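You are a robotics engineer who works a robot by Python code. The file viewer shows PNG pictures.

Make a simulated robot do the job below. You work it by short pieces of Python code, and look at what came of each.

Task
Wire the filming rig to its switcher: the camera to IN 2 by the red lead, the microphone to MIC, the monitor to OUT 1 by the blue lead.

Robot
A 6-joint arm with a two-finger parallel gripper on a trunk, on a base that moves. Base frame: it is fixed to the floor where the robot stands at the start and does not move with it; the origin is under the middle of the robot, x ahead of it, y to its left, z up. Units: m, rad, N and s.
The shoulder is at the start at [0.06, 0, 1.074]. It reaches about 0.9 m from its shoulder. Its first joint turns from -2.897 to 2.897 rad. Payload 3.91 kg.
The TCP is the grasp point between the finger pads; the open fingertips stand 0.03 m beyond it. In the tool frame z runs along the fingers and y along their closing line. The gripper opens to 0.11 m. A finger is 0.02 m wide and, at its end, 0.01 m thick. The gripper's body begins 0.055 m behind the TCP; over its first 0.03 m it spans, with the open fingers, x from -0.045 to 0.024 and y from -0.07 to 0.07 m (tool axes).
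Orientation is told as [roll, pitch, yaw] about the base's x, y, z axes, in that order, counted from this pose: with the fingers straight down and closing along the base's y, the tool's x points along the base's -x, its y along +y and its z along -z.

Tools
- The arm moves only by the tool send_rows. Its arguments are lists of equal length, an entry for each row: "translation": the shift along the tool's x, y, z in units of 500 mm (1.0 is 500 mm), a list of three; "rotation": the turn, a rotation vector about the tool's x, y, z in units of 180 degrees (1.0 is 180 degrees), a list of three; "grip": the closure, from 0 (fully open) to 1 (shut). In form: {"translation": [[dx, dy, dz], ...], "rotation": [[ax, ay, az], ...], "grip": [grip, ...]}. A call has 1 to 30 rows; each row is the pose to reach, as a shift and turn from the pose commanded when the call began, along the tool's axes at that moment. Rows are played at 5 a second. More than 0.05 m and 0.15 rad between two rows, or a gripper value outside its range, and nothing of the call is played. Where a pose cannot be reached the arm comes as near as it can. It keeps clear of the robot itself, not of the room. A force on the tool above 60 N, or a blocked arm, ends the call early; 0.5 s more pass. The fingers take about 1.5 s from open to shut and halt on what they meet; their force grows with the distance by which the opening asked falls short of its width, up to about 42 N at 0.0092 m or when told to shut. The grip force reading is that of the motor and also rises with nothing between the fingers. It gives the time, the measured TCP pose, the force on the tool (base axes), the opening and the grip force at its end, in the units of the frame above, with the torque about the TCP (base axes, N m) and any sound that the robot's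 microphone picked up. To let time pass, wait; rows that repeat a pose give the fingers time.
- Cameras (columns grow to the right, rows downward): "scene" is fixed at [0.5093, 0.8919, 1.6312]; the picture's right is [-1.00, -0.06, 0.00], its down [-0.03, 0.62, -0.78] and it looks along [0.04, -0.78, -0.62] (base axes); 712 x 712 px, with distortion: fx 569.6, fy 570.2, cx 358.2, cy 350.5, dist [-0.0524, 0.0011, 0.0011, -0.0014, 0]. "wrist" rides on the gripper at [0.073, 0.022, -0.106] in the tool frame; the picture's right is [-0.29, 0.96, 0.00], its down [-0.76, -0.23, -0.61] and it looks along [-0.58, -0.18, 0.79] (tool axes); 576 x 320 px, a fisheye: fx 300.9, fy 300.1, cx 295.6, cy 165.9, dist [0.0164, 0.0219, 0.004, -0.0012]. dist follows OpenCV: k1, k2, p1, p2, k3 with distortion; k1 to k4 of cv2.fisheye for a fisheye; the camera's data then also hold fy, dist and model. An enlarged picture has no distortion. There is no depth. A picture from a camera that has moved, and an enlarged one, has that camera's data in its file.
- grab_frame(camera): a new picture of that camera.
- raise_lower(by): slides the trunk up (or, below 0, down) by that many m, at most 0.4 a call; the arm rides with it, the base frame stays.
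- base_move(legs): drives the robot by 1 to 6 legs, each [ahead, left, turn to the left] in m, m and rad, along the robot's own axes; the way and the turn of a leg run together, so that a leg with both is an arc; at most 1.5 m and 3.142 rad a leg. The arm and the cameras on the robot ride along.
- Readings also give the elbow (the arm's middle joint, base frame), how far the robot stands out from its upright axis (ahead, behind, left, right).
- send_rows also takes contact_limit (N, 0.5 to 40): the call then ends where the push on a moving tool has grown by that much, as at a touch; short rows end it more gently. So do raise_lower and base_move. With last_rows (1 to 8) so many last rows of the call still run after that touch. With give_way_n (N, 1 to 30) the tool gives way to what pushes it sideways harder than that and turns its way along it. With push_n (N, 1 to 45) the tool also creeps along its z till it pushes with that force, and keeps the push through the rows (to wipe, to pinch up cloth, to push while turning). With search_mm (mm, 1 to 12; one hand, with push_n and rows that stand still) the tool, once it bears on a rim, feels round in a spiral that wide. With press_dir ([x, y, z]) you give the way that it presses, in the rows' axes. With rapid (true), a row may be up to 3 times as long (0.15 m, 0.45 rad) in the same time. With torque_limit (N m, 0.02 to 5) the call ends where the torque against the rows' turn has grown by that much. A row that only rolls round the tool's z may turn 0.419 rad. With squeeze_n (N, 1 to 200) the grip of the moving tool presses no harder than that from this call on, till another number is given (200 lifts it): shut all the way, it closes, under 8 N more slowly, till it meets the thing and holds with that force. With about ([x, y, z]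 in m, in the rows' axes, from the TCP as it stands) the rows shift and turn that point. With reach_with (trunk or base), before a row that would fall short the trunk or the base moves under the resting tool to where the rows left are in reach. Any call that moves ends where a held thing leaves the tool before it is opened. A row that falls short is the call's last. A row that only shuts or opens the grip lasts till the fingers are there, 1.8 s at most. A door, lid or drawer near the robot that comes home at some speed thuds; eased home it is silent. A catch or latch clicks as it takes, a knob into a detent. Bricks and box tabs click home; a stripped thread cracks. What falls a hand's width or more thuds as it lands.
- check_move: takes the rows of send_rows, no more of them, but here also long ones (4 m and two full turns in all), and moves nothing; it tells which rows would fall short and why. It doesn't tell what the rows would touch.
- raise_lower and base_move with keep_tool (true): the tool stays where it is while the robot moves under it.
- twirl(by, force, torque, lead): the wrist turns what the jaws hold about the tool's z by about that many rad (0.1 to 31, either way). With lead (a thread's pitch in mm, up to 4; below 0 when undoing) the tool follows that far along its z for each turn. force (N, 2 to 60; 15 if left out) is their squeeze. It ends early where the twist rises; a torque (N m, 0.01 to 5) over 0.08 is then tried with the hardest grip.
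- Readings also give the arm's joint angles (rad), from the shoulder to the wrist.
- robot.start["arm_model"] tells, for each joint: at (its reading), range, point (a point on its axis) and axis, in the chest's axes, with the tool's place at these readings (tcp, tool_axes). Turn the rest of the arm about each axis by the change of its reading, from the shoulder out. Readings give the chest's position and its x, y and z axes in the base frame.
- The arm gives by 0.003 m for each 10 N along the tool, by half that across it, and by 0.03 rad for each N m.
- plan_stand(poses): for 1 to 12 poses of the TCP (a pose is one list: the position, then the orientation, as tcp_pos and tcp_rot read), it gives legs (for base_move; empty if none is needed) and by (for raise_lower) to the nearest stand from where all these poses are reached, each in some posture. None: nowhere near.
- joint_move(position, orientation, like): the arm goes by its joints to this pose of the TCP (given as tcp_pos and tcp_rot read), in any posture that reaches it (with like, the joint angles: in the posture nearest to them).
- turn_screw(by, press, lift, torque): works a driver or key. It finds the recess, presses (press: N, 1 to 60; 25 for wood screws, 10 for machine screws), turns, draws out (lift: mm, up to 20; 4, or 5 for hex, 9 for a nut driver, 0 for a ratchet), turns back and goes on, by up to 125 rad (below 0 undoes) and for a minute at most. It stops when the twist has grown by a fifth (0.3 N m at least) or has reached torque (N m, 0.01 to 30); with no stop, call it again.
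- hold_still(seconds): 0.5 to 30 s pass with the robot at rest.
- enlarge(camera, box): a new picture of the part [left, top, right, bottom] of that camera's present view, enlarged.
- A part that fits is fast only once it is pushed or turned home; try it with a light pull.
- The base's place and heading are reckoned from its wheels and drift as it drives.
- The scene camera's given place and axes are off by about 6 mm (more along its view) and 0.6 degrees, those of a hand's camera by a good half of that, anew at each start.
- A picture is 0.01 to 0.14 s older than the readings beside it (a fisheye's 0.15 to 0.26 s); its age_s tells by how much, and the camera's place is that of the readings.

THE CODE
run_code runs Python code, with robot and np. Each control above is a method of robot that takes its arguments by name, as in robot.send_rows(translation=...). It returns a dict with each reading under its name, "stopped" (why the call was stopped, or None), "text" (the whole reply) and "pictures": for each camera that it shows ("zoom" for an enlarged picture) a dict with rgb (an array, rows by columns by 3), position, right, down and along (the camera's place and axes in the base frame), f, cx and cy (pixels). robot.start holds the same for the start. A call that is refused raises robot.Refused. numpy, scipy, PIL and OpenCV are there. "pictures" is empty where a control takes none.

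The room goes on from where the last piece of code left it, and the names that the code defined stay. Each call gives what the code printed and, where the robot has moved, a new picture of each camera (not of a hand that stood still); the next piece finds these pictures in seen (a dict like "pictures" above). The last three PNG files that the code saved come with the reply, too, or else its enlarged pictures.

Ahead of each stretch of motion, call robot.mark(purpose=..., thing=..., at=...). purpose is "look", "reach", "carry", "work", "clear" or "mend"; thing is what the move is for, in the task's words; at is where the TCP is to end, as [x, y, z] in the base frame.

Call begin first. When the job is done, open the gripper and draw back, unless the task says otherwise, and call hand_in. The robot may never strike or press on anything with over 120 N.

Request:
begin()

```text
The code runs in /workdir/runs/start0.
clock: 0.0
tcp_pos: [0.1885, 0.2679, 1.1993]
tcp_rot: [0.0, 0.0, 0.002]
contact_force: [-0.8, -0.2, -0.2]
ft_torque: [0.0, 0.04, -0.05]
opening: 0.1098
grasp_force: 0.0
joint angles: [-1.121, -0.021, 0.0, 1.599, 0.0, 1.564, 1.121]
elbow: [0.0464, -0.0341, 1.4398]
trunk travel left (down, up): [-0.514, 0.076]
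robot x, y, heading: [0.0, -0.0011, 0.002]
stands out: [0.296, 0.296, 0.339, 0.296]
chest position: [-0.0009, 0.0003, 1.0744]
chest axes: [[1.0, 0.0, 0.0001], [0.0, 1.0, -0.0008], [-0.0001, 0.0008, 1.0]]
at 0 s; pictures: scene, wrist
```

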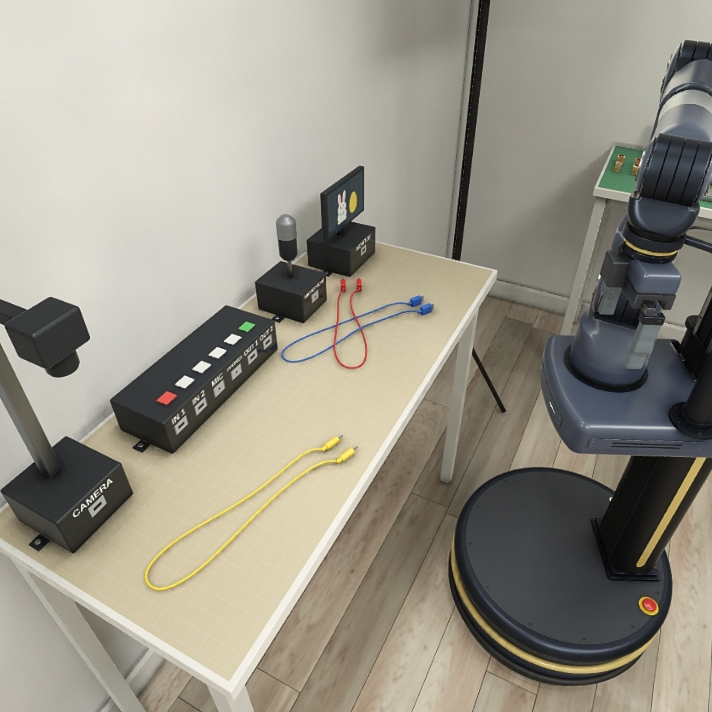

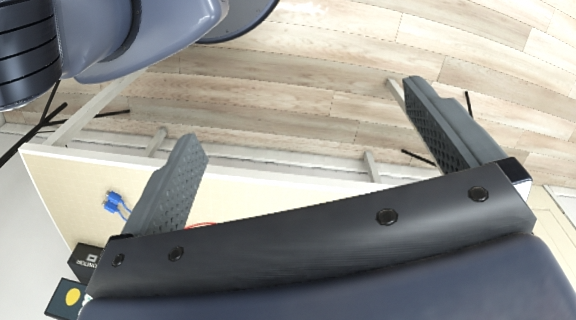

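```python
import pprint
s=robot.start
pprint.pprint({k:v for k,v in s.items() if k not in('pictures','text')})
for k,p in s['pictures'].items():
    print(k,{a:(b if a!='rgb' else b.shape) for a,b in p.items()})
z=robot.enlarge(camera='scene',box=[100,290,300,490])
z2=robot.enlarge(camera='scene',box=[240,190,450,400])
z3=robot.enlarge(camera='scene',box=[0,420,160,580])
print({a:(b if a!='rgb' else b.shape) for a,b in z['pictures']['zoom'].items()})
```

```text
{'arm_model': {'at': [-1.1212, -0.02129, 0.0, 1.5989, 0.0, 1.56382, 1.12102],
               'axis': [[-0.0001, 0.0008, -1.0],
                        [-0.9006, 0.4346, 0.0004],
                        [0.0, 0.0, 0.0],
                        [-0.9006, 0.4346, 0.0004],
                        [0.4346, 0.9006, -0.0062],
                        [-0.9006, 0.4346, 0.0004],
                        [0.0, 0.0008, -1.0]],
               'point': [[0.0601, -0.0007, -0.1655],
                         [0.0601, -0.0009, 0.0002],
                         [0.0591, -0.003, 0.1093],
                         [0.0438, -0.0351, 0.3634],
                         [0.0904, 0.0616, 0.3327],
                         [0.1897, 0.2673, 0.3313],
                         [0.1897, 0.2674, 0.2613]],
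               'range': [[-2.86234, 2.86234],
                         [-1.46608, 2.05949],
                         [0.0, 0.0],
                         [0.03491, 2.6529],
                         [-2.86234, 2.86234],
                         [-2.00713, 2.00713],
                         [-3.00197, 3.00197]],
               'slides': [False, False, False, False, False, False, False],
               'tcp': [0.1897, 0.2675, 0.1263],
               'tool_axes': [[-1.0, -0.0001, 0.0],
                             [-0.0001, 1.0, 0.0008],
                             [0.0, 0.0008, -1.0]]},
 'chest axes': [[1.0, 0.0, 0.0001],
                [0.0, 1.0, -0.0008],
                [-0.0001, 0.0008, 1.0]],
 'chest position': [-0.0009, 0.0003, 1.0744],
 'clock': 0.0,
 'contact_force': [-0.8, -0.2, -0.2],
 'elbow': [0.0464, -0.0341, 1.4398],
 'ft_torque': [0.0, 0.04, -0.05],
 'grasp_force': 0.0,
 'joint angles': [-1.121, -0.021, 0.0, 1.599, 0.0, 1.564, 1.121],
 'opening': 0.1098,
 'robot x, y, heading': [0.0, -0.0011, 0.002],
 'stands out': [0.296, 0.296, 0.339, 0.296],
 'stopped': None,
 'tcp_pos': [0.1885, 0.2679, 1.1993],
 'tcp_rot': [0.0, 0.0, 0.002],
 'trunk travel left (down, up)': [-0.514, 0.076]}
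scene {'position': array([0.5093, 0.8919, 1.6312]), 'right': array([-0.9984, -0.0562,  0.    ]), 'down': array([-0.0349,  0.6206, -0.7833]), 'along': array([ 0.044 , -0.7821, -0.6216]), 'f': 569.6, 'cx': 358.2, 'cy': 350.5, 'fy': 570.2, 'dist': array([-0.0524,  0.0011,  0.0011, -0.0014,  0.    ]), 'model': 'radial', 'age_s': 0.024, 'rgb': (712, 712, 3)}
wrist {'position': array([0.1169, 0.2906, 1.3062]), 'right': array([ 2.911e-01,  9.567e-01, -9.000e-04]), 'down': array([ 0.7598, -0.2307,  0.6078]), 'along': array([ 0.5813, -0.1776, -0.7941]), 'f': 300.9, 'cx': 295.6, 'cy': 165.9, 'fy': 300.1, 'dist': array([ 0.0164,  0.0219,  0.004 , -0.0012]), 'model': 'fisheye', 'age_s': 0.198, 'rgb': (320, 576, 3)}
{'position': array([0.5093, 0.8919, 1.6312]), 'right': array([-0.9984, -0.0562,  0.    ]), 'down': array([-0.0349,  0.6206, -0.7833]), 'along': array([ 0.044 , -0.7821, -0.6216]), 'f': 1998.2, 'cx': 916.1, 'cy': 216.1, 'age_s': 0.024, 'rgb': (712, 712, 3)}
at 0 s; pictures: 002_zoom.png, 003_zoom.png, 004_zoom.png
```

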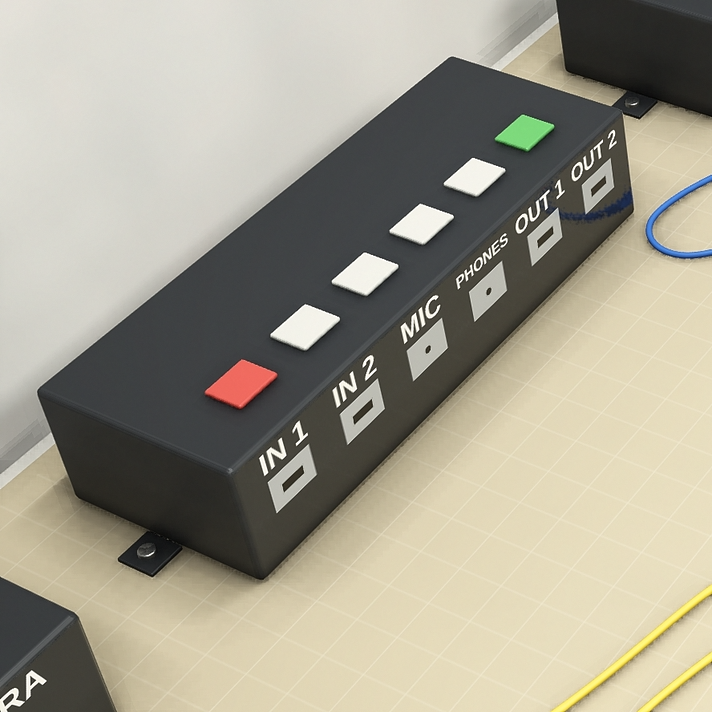

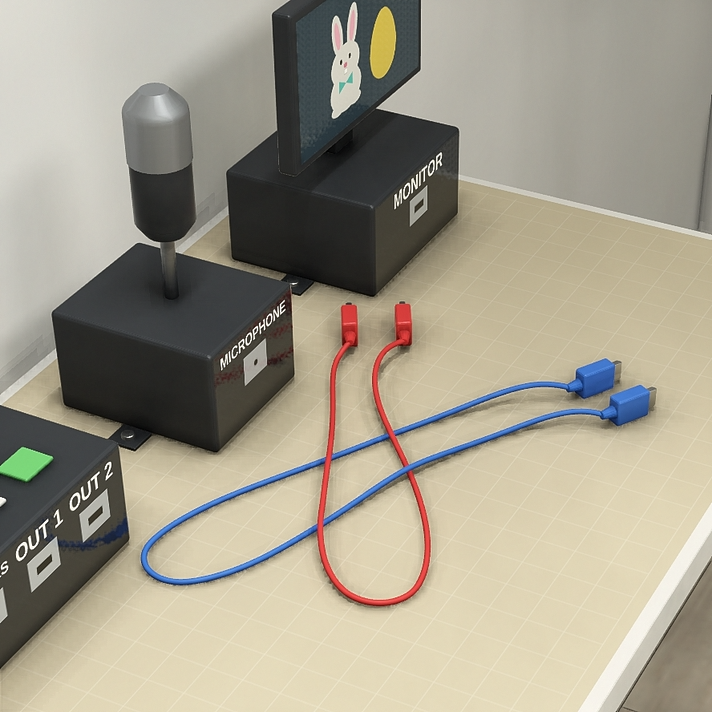

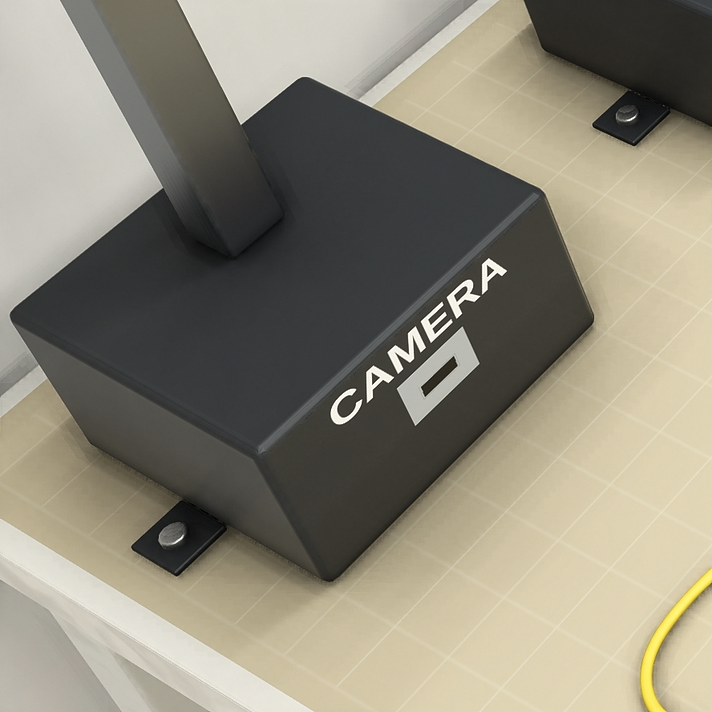

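```python
z=robot.enlarge(camera='scene',box=[315,255,385,325])
z2=robot.enlarge(camera='scene',box=[380,270,450,340])
z3=robot.enlarge(camera='scene',box=[300,410,380,490])
```

```text
at 0 s; pictures: 005_zoom.png, 006_zoom.png, 007_zoom.png
```

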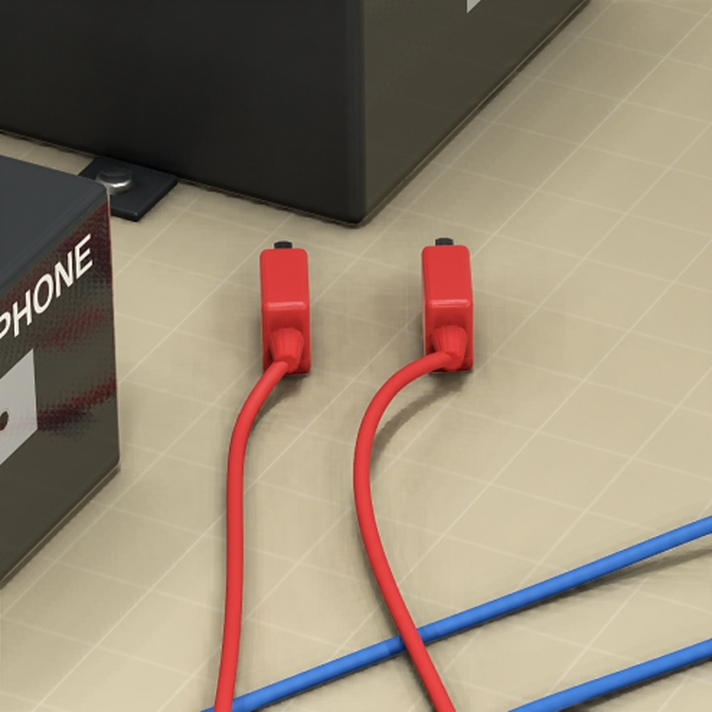

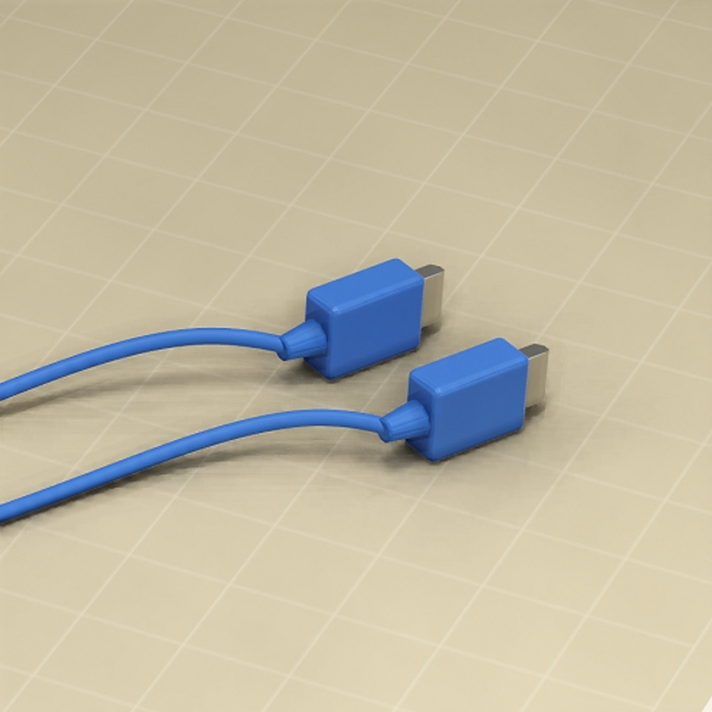

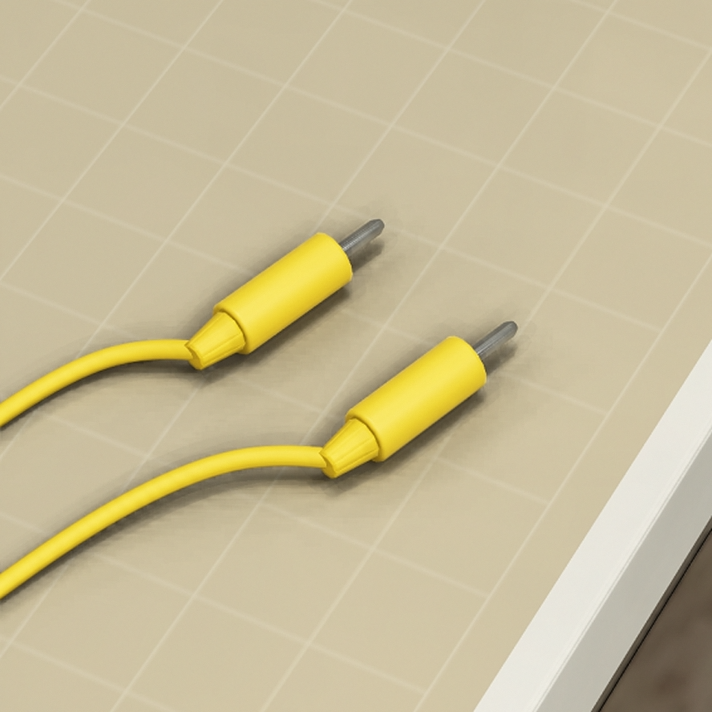

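```python
z=robot.enlarge(camera='scene',box=[305,290,395,380])
z2=robot.enlarge(camera='scene',box=[165,365,245,445])
z3=robot.enlarge(camera='scene',box=[295,225,385,315])
```

```text
at 0 s; pictures: 008_zoom.png, 009_zoom.png, 010_zoom.png
```

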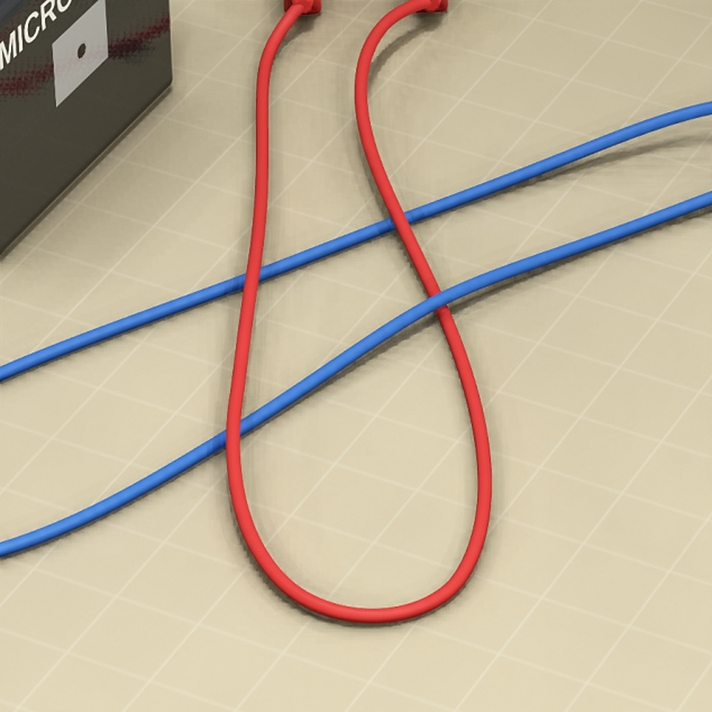

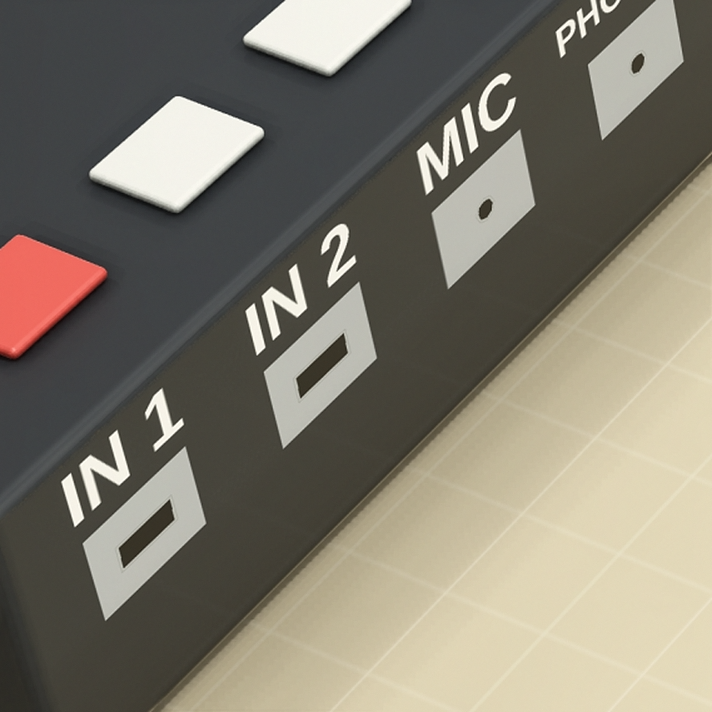

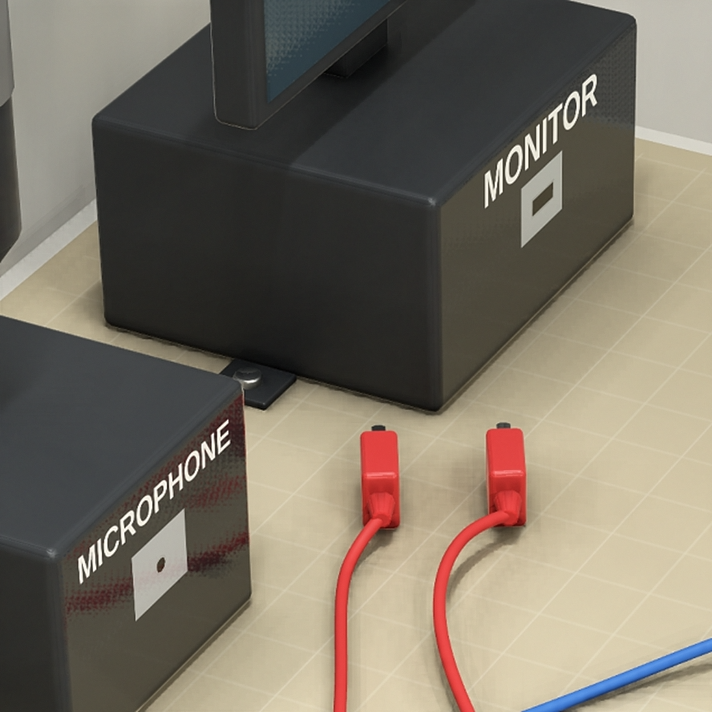

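```python
import cv2
from PIL import Image
from scipy.spatial.transform import Rotation as Rot
np.set_printoptions(precision=4,suppress=True)
def Kof(p): return np.array([[p['f'],0,p['cx']],[0,p.get('fy',p['f']),p['cy']],[0,0,1.]])
def Rof(p):
    M=np.array([p['right'],p['down'],p['along']],float).T
    U,_,Vt=np.linalg.svd(M); return U@Vt
def ray(p,u,v):
    m=p.get('model'); pt=np.array([[[u,v]]],float)
    if m=='fisheye': x,y=cv2.fisheye.undistortPoints(pt,Kof(p),np.array(p['dist'],float))[0,0]
    elif m=='radial': x,y=cv2.undistortPoints(pt,Kof(p),np.array(p['dist'],float))[0,0]
    else: x,y=(u-p['cx'])/p['f'],(v-p['cy'])/p.get('fy',p['f'])
    d=Rof(p)@np.array([x,y,1.]); return np.array(p['position'],float),d/np.linalg.norm(d)
def proj(p,P):
    P=np.atleast_2d(np.array(P,float)); c=(P-p['position'])@Rof(p); m=p.get('model')
    if m=='fisheye':
        r=np.hypot(c[:,0],c[:,1]); th=np.arctan2(r,c[:,2]); k=p['dist']
        td=th*(1+k[0]*th**2+k[1]*th**4+k[2]*th**6+k[3]*th**8); s=td/np.maximum(r,1e-12)
        return np.c_[p['f']*c[:,0]*s+p['cx'],p['fy']*c[:,1]*s+p['cy']]
    if m=='radial':
        return cv2.projectPoints(c.reshape(-1,1,3),np.zeros(3),np.zeros(3),Kof(p),np.array(p['dist'],float))[0][:,0]
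    return np.c_[p['f']*c[:,0]/c[:,2]+p['cx'],p.get('fy',p['f'])*c[:,1]/c[:,2]+p['cy']]
def onz(p,u,v,z):
    o,d=ray(p,u,v); return o+d*(z-o[2])/d[2]
def onplane(p,u,v,P0,n):
    o,d=ray(p,u,v); return o+d*np.dot(P0-o,n)/np.dot(d,n)
def tri(rs):
    A=np.zeros((3,3));b=np.zeros(3)
    for o,d in rs:
        M=np.eye(3)-np.outer(d,d);A+=M;b+=M@o
    P=np.linalg.solve(A,b)
    return P,[np.linalg.norm(np.cross(P-o,d)) for o,d in rs]
S0=robot.start['pictures']['scene'];W0=robot.start['pictures']['wrist']
zw=robot.enlarge(camera='wrist',box=[0,120,160,300])['pictures']['zoom']
zs=robot.enlarge(camera='scene',box=[400,250,520,500])['pictures']['zoom']
print({a:(b if a!='rgb' else b.shape) for a,b in zw.items()})
print(tri([ray(S0,497,270),ray(W0,19,146)]))
print(tri([ray(S0,426,309),ray(W0,114,196)]))
print(tri([ray(S0,416,301),ray(W0,110,206)]))
print(onz(S0,446,483,0))
```

```text
{'position': array([0.1169, 0.2906, 1.3062]), 'right': array([ 0.2911,  0.9567, -0.0009]), 'down': array([ 0.7598, -0.2307,  0.6078]), 'along': array([ 0.5813, -0.1776, -0.7941]), 'f': 555.0, 'cx': 845.1, 'cy': 156.4, 'age_s': 0.198, 'rgb': (576, 576, 3)}
(array([ 0.2034, -0.4816,  0.8297]), [np.float64(0.007437311565219755), np.float64(0.007437311565219995)])
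(array([ 0.4096, -0.246 ,  0.8573]), [np.float64(0.0031860239206584445), np.float64(0.003186023920658308)])
(array([ 0.4331, -0.28  ,  0.8582]), [np.float64(0.002063702121820503), np.float64(0.002063702121820414)])
[ 0.2684 -0.4184  0.    ]
at 0 s; pictures: 011_zoom.png, 012_zoom.png
```

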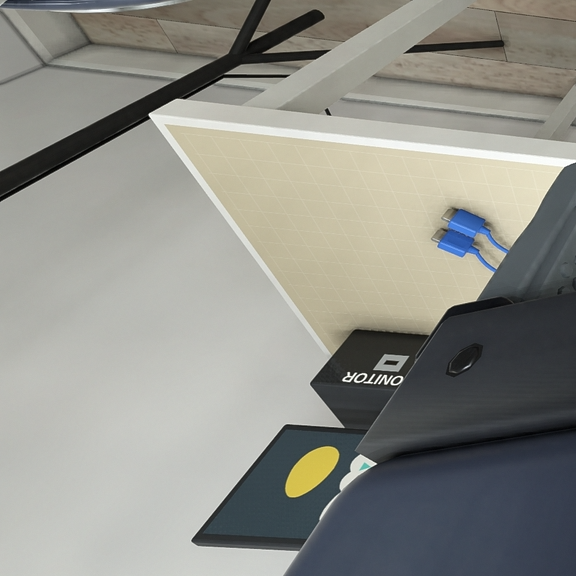

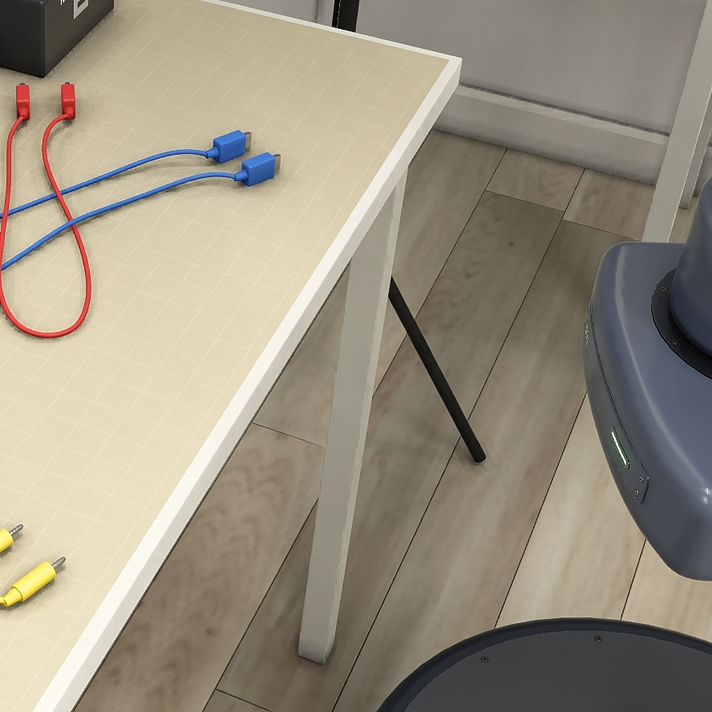

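```python
def topdown(p,z,x0,x1,y0,y1,res,name=None,grid=0.1):
    # image up = +x, left = +y
    xs=np.arange(x1,x0,-res); ys=np.arange(y1,y0,-res)
    X,Y=np.meshgrid(xs,ys,indexing='ij')
    uv=proj(p,np.c_[X.ravel(),Y.ravel(),np.full(X.size,z)]).reshape(X.shape+(2,)).astype(np.float32)
    im=cv2.remap(np.ascontiguousarray(p['rgb']),uv[...,0],uv[...,1],cv2.INTER_CUBIC)
    if grid:
        for x in np.arange(np.ceil(x0/grid)*grid,x1,grid):
            r=int(round((x1-x)/res)); cv2.line(im,(0,r),(im.shape[1],r),(0,160,160),1); cv2.putText(im,'%.2f'%x,(2,r-2),0,0.4,(255,0,255),1)
        for y in np.arange(np.ceil(y0/grid)*grid,y1,grid):
            c=int(round((y1-y)/res)); cv2.line(im,(c,0),(c,im.shape[0]),(0,160,160),1); cv2.putText(im,'%.2f'%y,(c+2,12),0,0.4,(255,0,255),1)
    if name: Image.fromarray(im).save(name)
    return im
print(tri([ray(zs,461,58),ray(zw,149,114)]))
print(tri([ray(zs,280,155),ray(zw,446,208)]))
print(tri([ray(zs,251,132),ray(zw,435,229)]))
ZT=0.845
topdown(S0,ZT,0.1,1.2,-0.7,0.8,0.00125,'top.png');
for n,(u,v) in dict(c1=(497,270),c2=(232,687),swA=(172,453),swB=(277,348),camA=(72,552),camB=(133,492),micA=(304,324),micB=(327,302),monA=(350,277),monB=(375,253)).items(): print(n,onz(S0,u,v,ZT))
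```

```text
(array([ 0.2059, -0.4736,  0.8383]), [np.float64(0.0032947451606079466), np.float64(0.0032947451606080225)])
(array([ 0.3898, -0.2572,  0.86  ]), [np.float64(0.007027206723254325), np.float64(0.007027206723254595)])
(array([ 0.4134, -0.2932,  0.8591]), [np.float64(0.006902364922687208), np.float64(0.006902364922687419)])
c1 [ 0.2078 -0.4699  0.845 ]
c2 [0.6878 0.6068 0.845 ]
swA [0.8862 0.2207 0.845 ]
swB [ 0.7466 -0.0961  0.845 ]
camA [0.9809 0.4303 0.845 ]
camB [0.9262 0.3109 0.845 ]
micA [ 0.6983 -0.1905  0.845 ]
micB [ 0.6534 -0.2866  0.845 ]
monA [ 0.6043 -0.4092  0.845 ]
monB [ 0.5423 -0.544   0.845 ]
at 0 s; pictures: top.png
```

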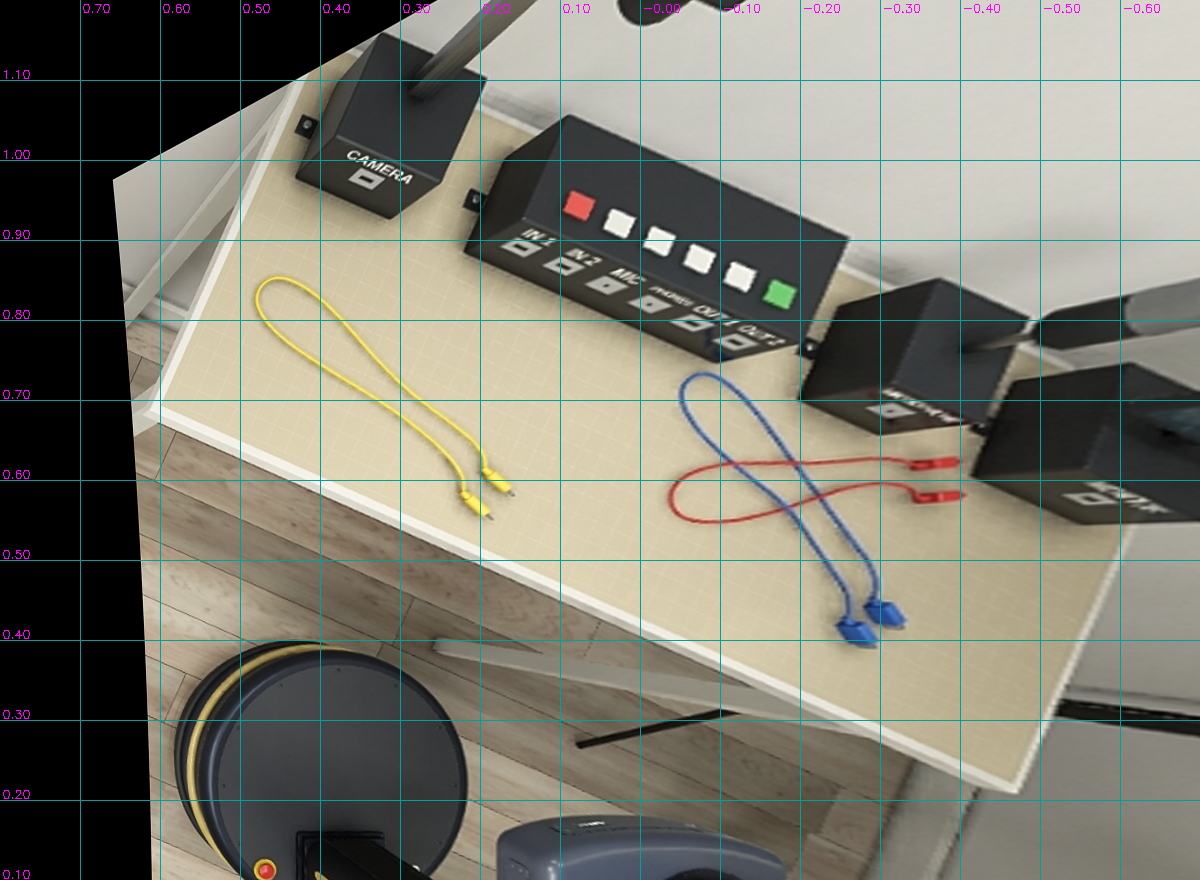

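```python
import time
TH=np.arctan2(-0.48,1.0767)
def setaxes(th):
    global N,U,TH
    TH=th;N=np.array([np.cos(th),np.sin(th),0]);U=np.array([-np.sin(th),np.cos(th),0])
setaxes(TH); Z=np.array([0,0,1.])
def tb(P): P=np.array(P); return np.array([P@N,P@U,P[2]-ZT])
def bt(n,u,h): return n*N+u*U+(h+ZT)*Z
print(np.degrees(TH))
NF=0.718
for n,(u,v) in dict(CAM=(97.5,506),IN1=(181,425.5),IN2=(201,406.5),MIC=(220,388),PH=(237,372),OUT1=(253,357),OUT2=(268,342),MICRO=(315.5,296.5),MON=(363.5,250.5),swtopA=(164,423),swtopB=(275,321),camtopA=(57,522),camtopB=(121,463),mictop=(304,296),montop=(349.5,251)).items():
    print(n,tb(onplane(S0,u,v,NF*N,N)))
for n,(u,v) in dict(R1=(343,286),R2=(359,285.5),B1=(416,301),B2=(426,309),Y1=(332,442),Y2=(347,455)).items():
    print(n,tb(onz(S0,u,v,ZT+0.01)))
uc=0.727
for n,(u,v) in dict(lens=(62,365),head=(48,333),pole0=(50,470),pole1=(0,355),armtop=(0,308)).items(): print(n,tb(onplane(S0,u,v,uc*U,U)))
for n,(u,v) in dict(micbase=(290,276),mictip=(286,216)).items(): print(n,tb(onplane(S0,u,v,0.055*U,U)))
for n,(u,v) in dict(a=(325,241),b=(321,192),c=(364,166),d=(364,210)).items(): print(n,tb(onplane(S0,u,v,0.78*N,N)))
print([onz(S0,u,v,0.9) for u,v in [(546,345),(543,380),(570,425)]])
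z=robot.enlarge(camera='scene',box=[0,270,220,570])
z=robot.enlarge(camera='scene',box=[520,30,712,470])
z=robot.enlarge(camera='scene',box=[70,480,130,540])
```

```text
-24.027629751621756
CAM [0.718  0.7268 0.0405]
IN1 [0.718  0.5279 0.0404]
IN2 [0.718  0.4717 0.0399]
MIC [0.718  0.4142 0.0405]
PH [0.718  0.3594 0.0398]
OUT1 [0.718  0.3044 0.039 ]
OUT2 [0.718  0.2491 0.0405]
MICRO [0.718  0.049  0.0408]
MON [ 0.718  -0.2056  0.0416]
swtopA [0.718  0.5613 0.0772]
swtopB [0.718  0.2166 0.0752]
camtopA [0.718  0.7909 0.0787]
camtopB [0.718  0.6627 0.0773]
mictop [0.718  0.0981 0.0706]
montop [ 0.718  -0.1255  0.0788]
R1 [ 0.7059 -0.0657  0.01  ]
R2 [ 0.6706 -0.0866  0.01  ]
B1 [ 0.5129 -0.0873  0.01  ]
B2 [ 0.4779 -0.0661  0.01  ]
Y1 [0.4695 0.4128 0.01  ]
Y2 [0.4305 0.4276 0.01  ]
lens [0.6497 0.727  0.3574]
head [0.6513 0.727  0.4042]
pole0 [0.8108 0.727  0.076 ]
pole1 [0.7871 0.727  0.322 ]
armtop [0.7318 0.727  0.414 ]
micbase [0.7827 0.055  0.0831]
mictip [0.7798 0.055  0.238 ]
a [ 0.78   -0.1088  0.1003]
b [ 0.78   -0.0991  0.2361]
c [ 0.78   -0.3293  0.2243]
d [ 0.78   -0.3309  0.0954]
[array([ 0.1672, -0.0691,  0.9   ]), array([0.1957, 0.0438, 0.9   ]), array([0.1709, 0.164 , 0.9   ])]
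at 0 s; pictures: 013_zoom.png, 014_zoom.png, 015_zoom.png
```

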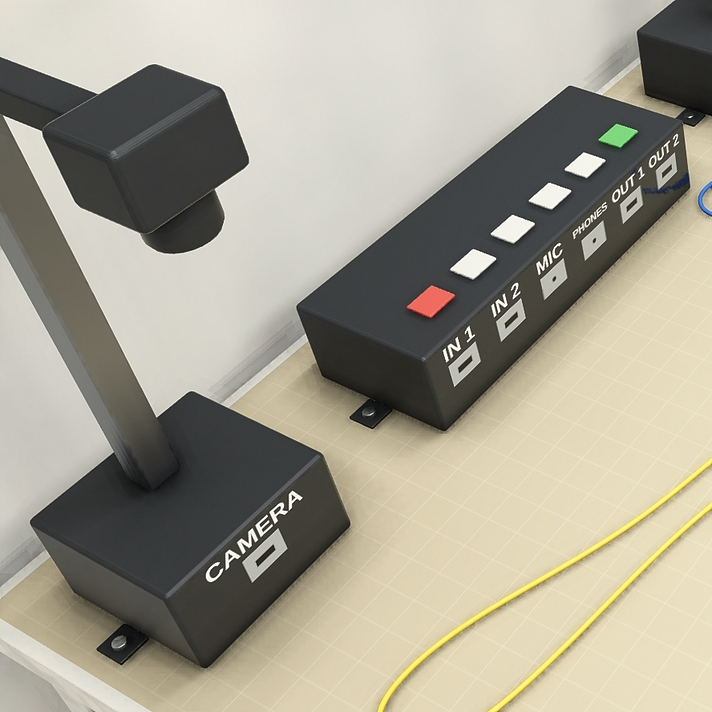

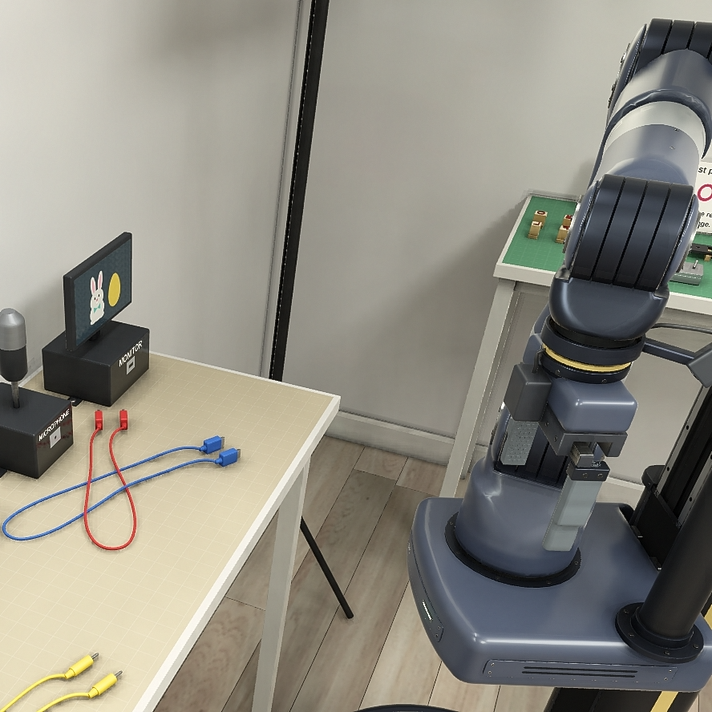

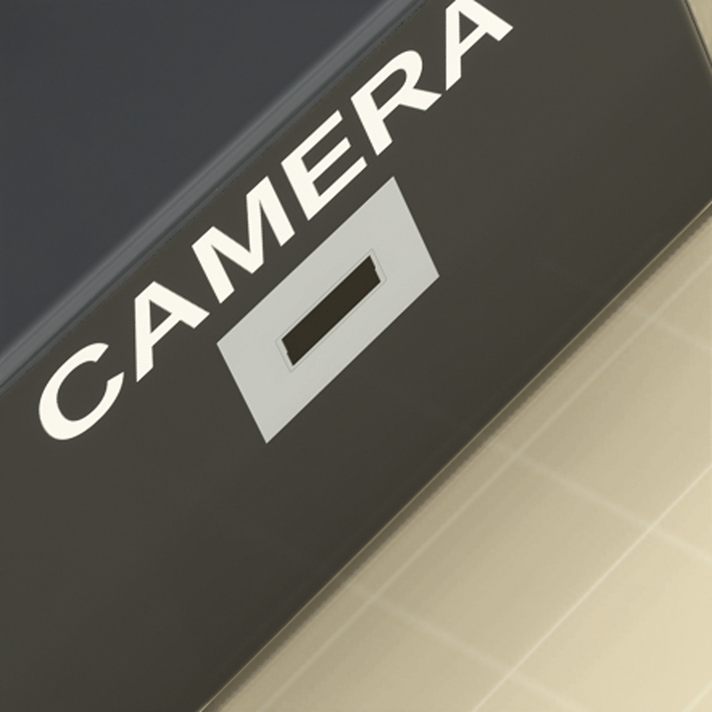

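```python
z=robot.enlarge(camera='scene',box=[85,494,109,518])
z=robot.enlarge(camera='scene',box=[410,290,438,318])
z=robot.enlarge(camera='scene',box=[336,270,366,300])
```

```text
at 0 s; pictures: 016_zoom.png, 017_zoom.png, 018_zoom.png
```

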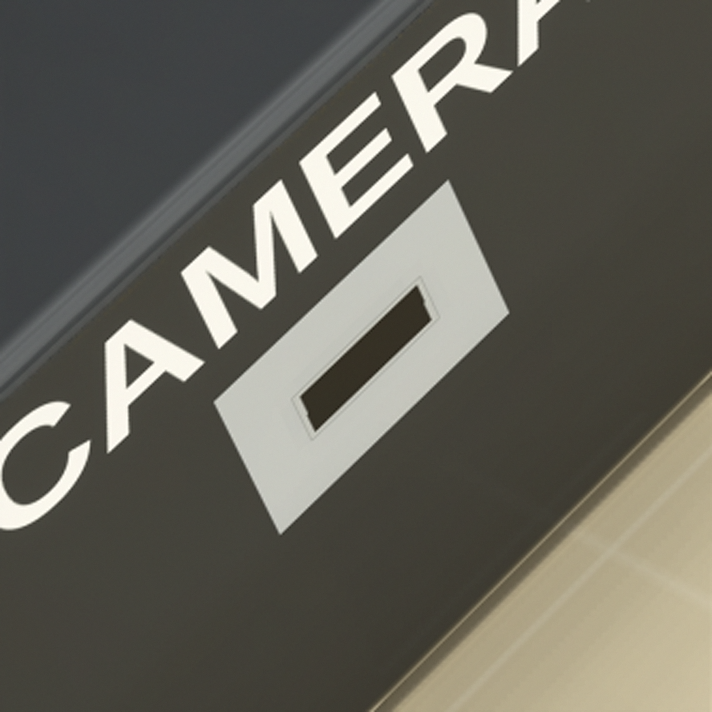

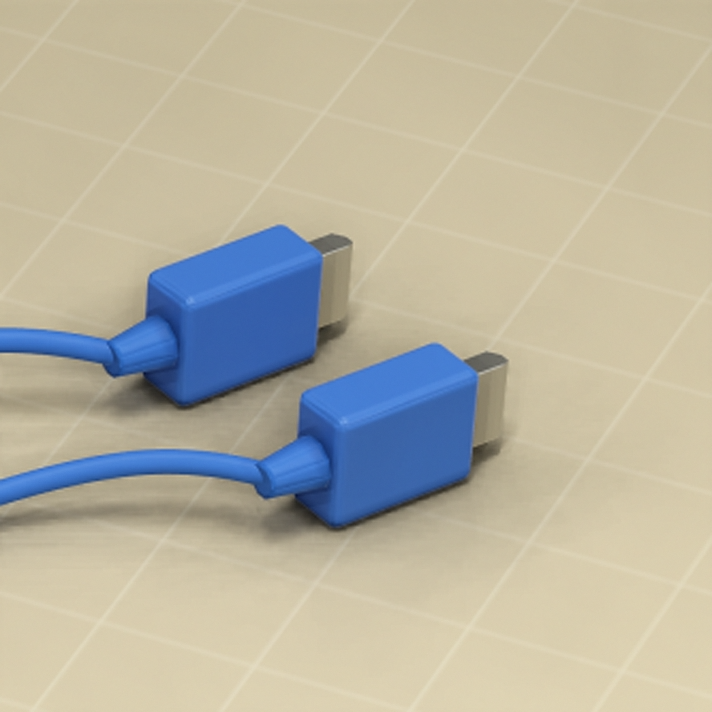

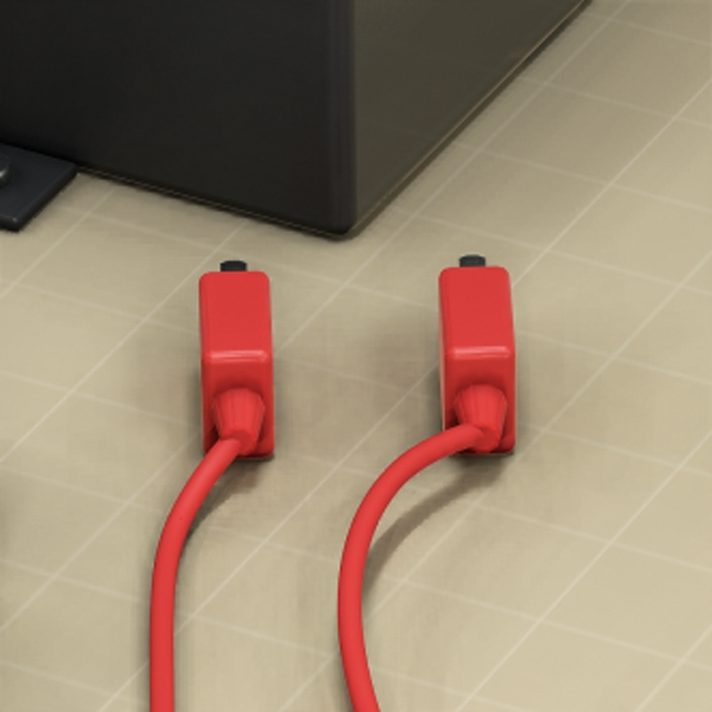

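```python
z=robot.enlarge(camera='wrist',box=[95,185,130,220])
z=robot.enlarge(camera='scene',box=[189,394,213,418])
z=robot.enlarge(camera='scene',box=[241,345,265,369])
```

```text
at 0 s; pictures: 019_zoom.png, 020_zoom.png, 021_zoom.png
```

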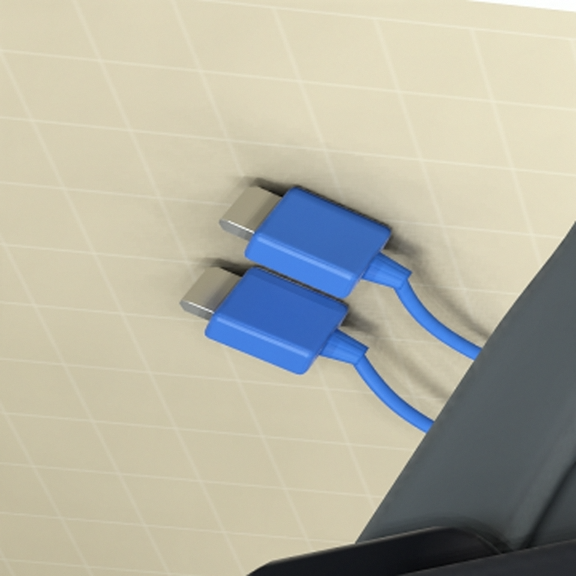

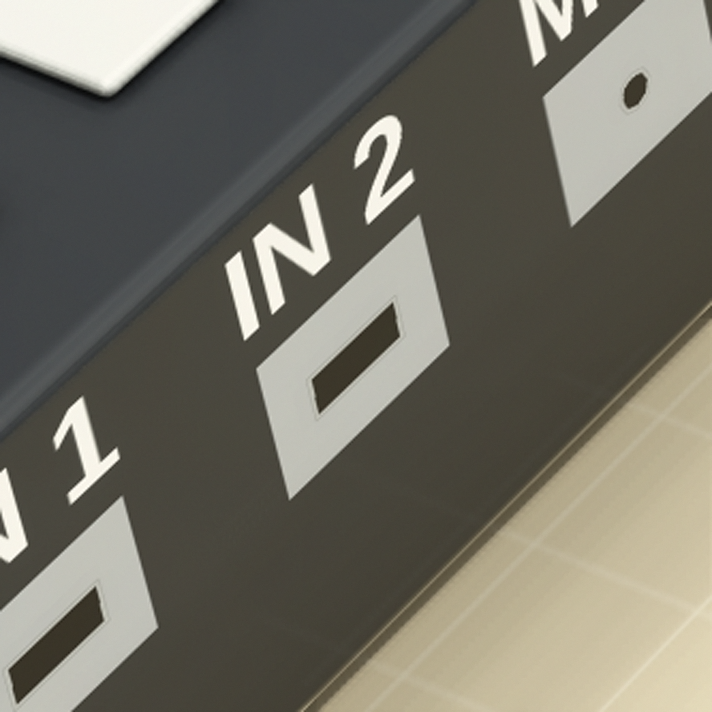

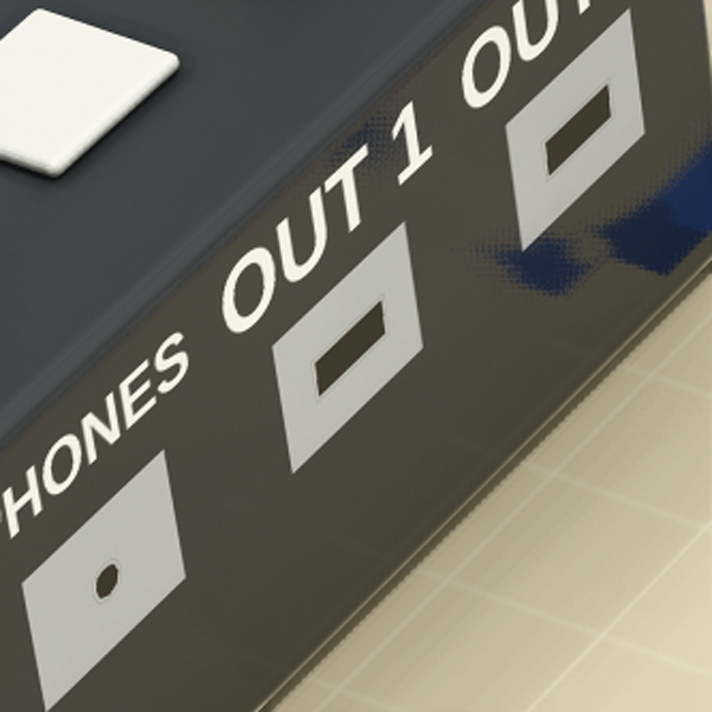

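```python
from scipy.optimize import least_squares
from scipy.interpolate import CubicSpline, PchipInterpolator
from scipy.spatial.transform import Slerp, RotationSpline
R0=np.diag([-1.,1,-1])
def Rfrom(rpy): return Rot.from_euler('xyz',rpy).as_matrix()@R0
def rpyof(R): return Rot.from_matrix(R@R0).as_euler('xyz')
def toolR(yaw_deg,pitch_deg=0,roll_deg=0):
    # yaw from the table normal; pitch>0 fingers point forward; roll about the level forward axis
    y=TH+np.radians(yaw_deg); a=np.array([np.cos(y),np.sin(y),0])
    return Rot.from_rotvec(a*np.radians(roll_deg)).as_matrix()@Rfrom([0,-np.radians(pitch_deg),y])
AM=robot.start['arm_model']; JI=[0,1,3,4,5,6]
def fk(q6,chestP,chestR):
    R=np.eye(3);t=np.zeros(3);pts=[]
    for j,q in zip(JI,q6):
        ax=np.array(AM['axis'][j]);ax/=np.linalg.norm(ax);p=np.array(AM['point'][j])
        pts.append(R@p+t)
        Rj=Rot.from_rotvec(ax*(q-AM['at'][j])).as_matrix()
        t=R@(p-Rj@p)+t;R=R@Rj
    P=R@np.array(AM['tcp'])+t;T=R@np.array(AM['tool_axes']).T
    return chestR@P+chestP,chestR@T,np.array(pts)@chestR.T+chestP
LO=np.array([AM['range'][j][0] for j in JI]);HI=np.array([AM['range'][j][1] for j in JI])
def ik(P,R,chestP,chestR,q0=None):
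    if q0 is None:
        d=chestR.T@(P-chestP);az=np.arctan2(d[1],d[0]-0.06);q0=np.array([-az,0.7,1.4,0,0.9,0])
    def f(q):
        p,r,_=fk(q,chestP,chestR);return np.r_[p-P,0.2*Rot.from_matrix(r@R.T).as_rotvec()]
    s=least_squares(f,np.clip(q0,LO+1e-3,HI-1e-3),bounds=(LO,HI));return s.x,np.linalg.norm(s.fun)
for nb,ub in [(0.10,0.25),(0.12,0.27)]:
    cP=nb*N+ub*U+1.0744*Z;cR=Rot.from_rotvec([0,0,TH]).as_matrix()
    print(nb,ub)
    for name,(n,u,h,yaw,pit,rol) in dict(CAM=(0.69,0.727,0.066,0,30,0),IN2=(0.69,0.47,0.066,0,30,0),MON=(0.69,-0.206,0.066,0,30,0),MICRO=(0.69,0.05,0.066,0,30,0),R1=(0.70,-0.06,0.04,-68,15,0),B2=(0.478,-0.066,0.04,-105,15,0),Y2=(0.43,0.43,0.035,-110,30,0),
        layL=(0.62,0.62,0.032,0,15,50),layR=(0.62,0.62,0.032,0,15,-50),layL2=(0.62,-0.15,0.032,0,15,50),layR2=(0.62,-0.15,0.032,0,15,-50)).items():
        q,e=ik(bt(n,u,h),toolR(yaw,pit,rol),cP,cR);print(' ',name,q.round(2),round(e,4))
```

```text
0.1 0.25
  CAM [-0.84  1.23  0.67 -0.48  0.93  1.07] 0.0
  IN2 [-0.48  0.85  1.46 -0.6   0.42  0.97] 0.0
  MON [ 0.82  1.17  0.78  0.5   0.87 -1.08] 0.0
  MICRO [ 0.44  0.83  1.5   0.59  0.39 -0.94] 0.0
  R1 [ 0.46  1.07  1.02 -0.23  0.87  0.85] 0.0
  B2 [ 0.67  0.76  1.68 -0.41  0.64  1.48] 0.0
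  Y2 [-0.74  0.81  1.72 -0.26  1.11  2.84] 0.0
  layL [-0.49  1.01  1.52  1.77  0.57 -0.97] 0.0
  layR [-0.91  1.45  0.48 -0.73  1.76  0.85] 0.0
  layL2 [ 0.93  1.56  0.23  0.74  1.87 -0.78] 0.0
  layR2 [ 0.55  1.02  1.46 -1.77  0.53  0.92] 0.0
0.12 0.27
  CAM [-0.84  1.14  0.85 -0.52  0.85  1.13] 0.0
  IN2 [-0.46  0.8   1.57 -0.66  0.37  1.03] 0.0
  MON [ 0.86  1.18  0.77  0.51  0.9  -1.12] 0.0
  MICRO [ 0.49  0.82  1.53  0.66  0.4  -1.05] 0.0
  R1 [ 0.51  1.05  1.06 -0.22  0.84  0.81] 0.0
  B2 [ 0.74  0.76  1.68 -0.41  0.62  1.42] 0.0
  Y2 [-0.73  0.77  1.82 -0.27  1.05  2.85] 0.0
  layL [-0.48  0.97  1.62  1.85  0.6  -1.08] 0.0
  layR [-0.91  1.35  0.69 -0.72  1.67  0.94] 0.0
  layL2 [ 0.98  1.6   0.15  0.74  1.93 -0.78] 0.0
  layR2 [ 0.61  1.02  1.48 -1.86  0.5   0.96] 0.0
at 0 s; pictures: none, as the robot has not moved
```

```python
LOG=[]
def show(r):
    global last
    last=r
    print('t',r['clock'],'stop',r['stopped'],'| tb',tb(r['tcp_pos']).round(4),'rpy',np.degrees(r['tcp_rot']).round(1),'F(n,u,z)',np.round([np.dot(r['contact_force'],N),np.dot(r['contact_force'],U),r['contact_force'][2]],1),'T',r['ft_torque'],'open',r['opening'],'gf',r['grasp_force'],'q',r['joint angles'])
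    LOG.append({k:v for k,v in r.items() if k!='pictures'})
    return r
tgt=0.11*N+0.26*U; th=TH-0.002
V=np.array([[np.sin(th)/th,-(1-np.cos(th))/th],[(1-np.cos(th))/th,np.sin(th)/th]])
al=np.linalg.solve(V,tgt[:2]-np.array([0,-0.0011]));print(tgt,al)
robot.mark(purpose='reach',thing='red lead',at=bt(0.70,-0.06,0.04).tolist())
r=show(robot.base_move(legs=[[float(al[0]),float(al[1]),float(th)]]))
print(r['text'])
```

```text
[0.2063 0.1927 0.    ] [0.1624 0.2344]
t 2.2 stop None | tb [0.3002 0.5313 0.3545] rpy [ -0.1  -0.1 -24.2] F(n,u,z) [-0.   0.1 -0.2] T [0.01, 0.02, -0.01] open 0.1098 gf 0.0 q [-1.122, -0.021, 0.0, 1.6, 0.0, 1.564, 1.122]
clock: 2.2
tcp_pos: [0.4905, 0.363, 1.1995]
tcp_rot: [-0.001, -0.001, -0.423]
contact_force: [0.0, 0.1, -0.2]
ft_torque: [0.01, 0.02, -0.01]
opening: 0.1098
grasp_force: 0.0
joint angles: [-1.122, -0.021, 0.0, 1.6, 0.0, 1.564, 1.122]
elbow: [0.233, 0.1463, 1.4372]
trunk travel left (down, up): [-0.514, 0.076]
robot x, y, heading: [0.2066, 0.1942, -0.423]
stands out: [0.296, 0.296, 0.34, 0.296]
chest position: [0.2076, 0.1961, 1.0745]
chest axes: [[0.9121, -0.4101, 0.0001], [0.4101, 0.9121, -0.0009], [0.0003, 0.0008, 1.0]]
at 2 s; pictures: scene, wrist
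```

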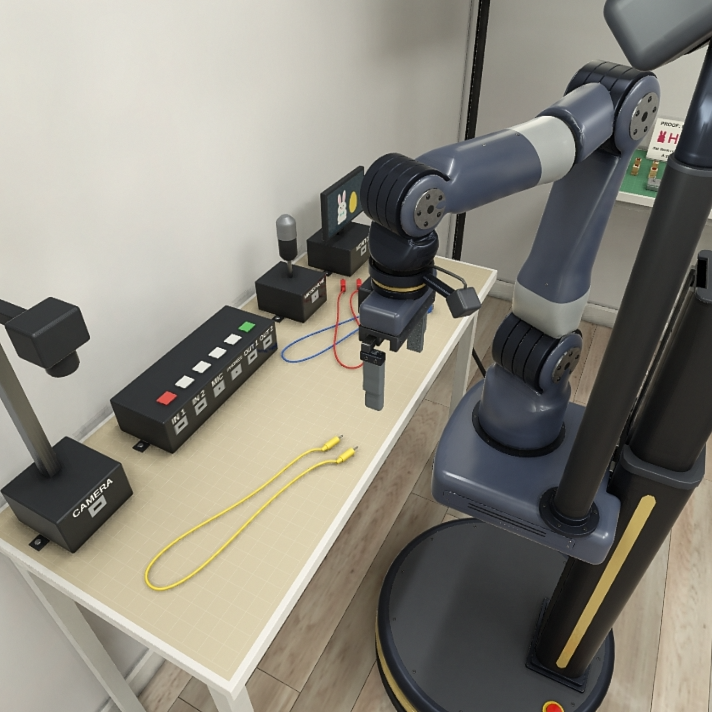

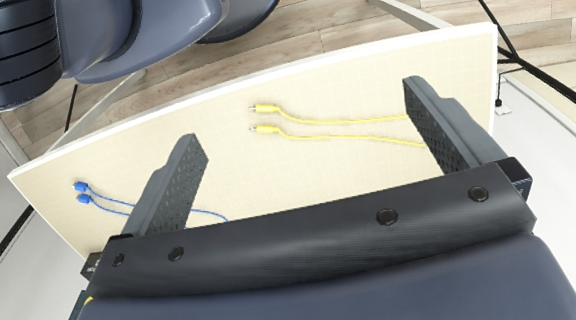

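```python
VIEWS={}
def zoom(cam,box,key=None):
    r=robot.enlarge(camera=cam,box=[int(round(b)) for b in box]);p=r['pictures']['zoom']
    p['tcp_pos']=np.array(last['tcp_pos']);p['tcp_rot']=np.array(last['tcp_rot']);p['cam']=cam
    if key: VIEWS[key]=p
    return p
W1=seen['wrist'];S1=seen['scene'];VIEWS['W1']=dict(W1,tcp_pos=np.array(last['tcp_pos']),tcp_rot=np.array(last['tcp_rot']))
a=zoom('scene',[330,230,520,420],'s1grip')
b=zoom('wrist',[235,90,305,160],'w1yel')
c=zoom('wrist',[0,140,110,250],'w1blue')
print(tri([ray(S0,497,270),ray(W1,8,175)]))
print(tri([ray(S0,232,687),ray(W1,497,26)]))
```

```text
(array([ 0.2238, -0.3715,  0.8924]), [np.float64(0.009440477783858342), np.float64(0.009440477783858252)])
(array([0.682 , 0.6163, 0.8715]), [np.float64(0.0003172174022490923), np.float64(0.0003172174022491824)])
at 2 s; pictures: 024_zoom.png, 025_zoom.png, 026_zoom.png
```

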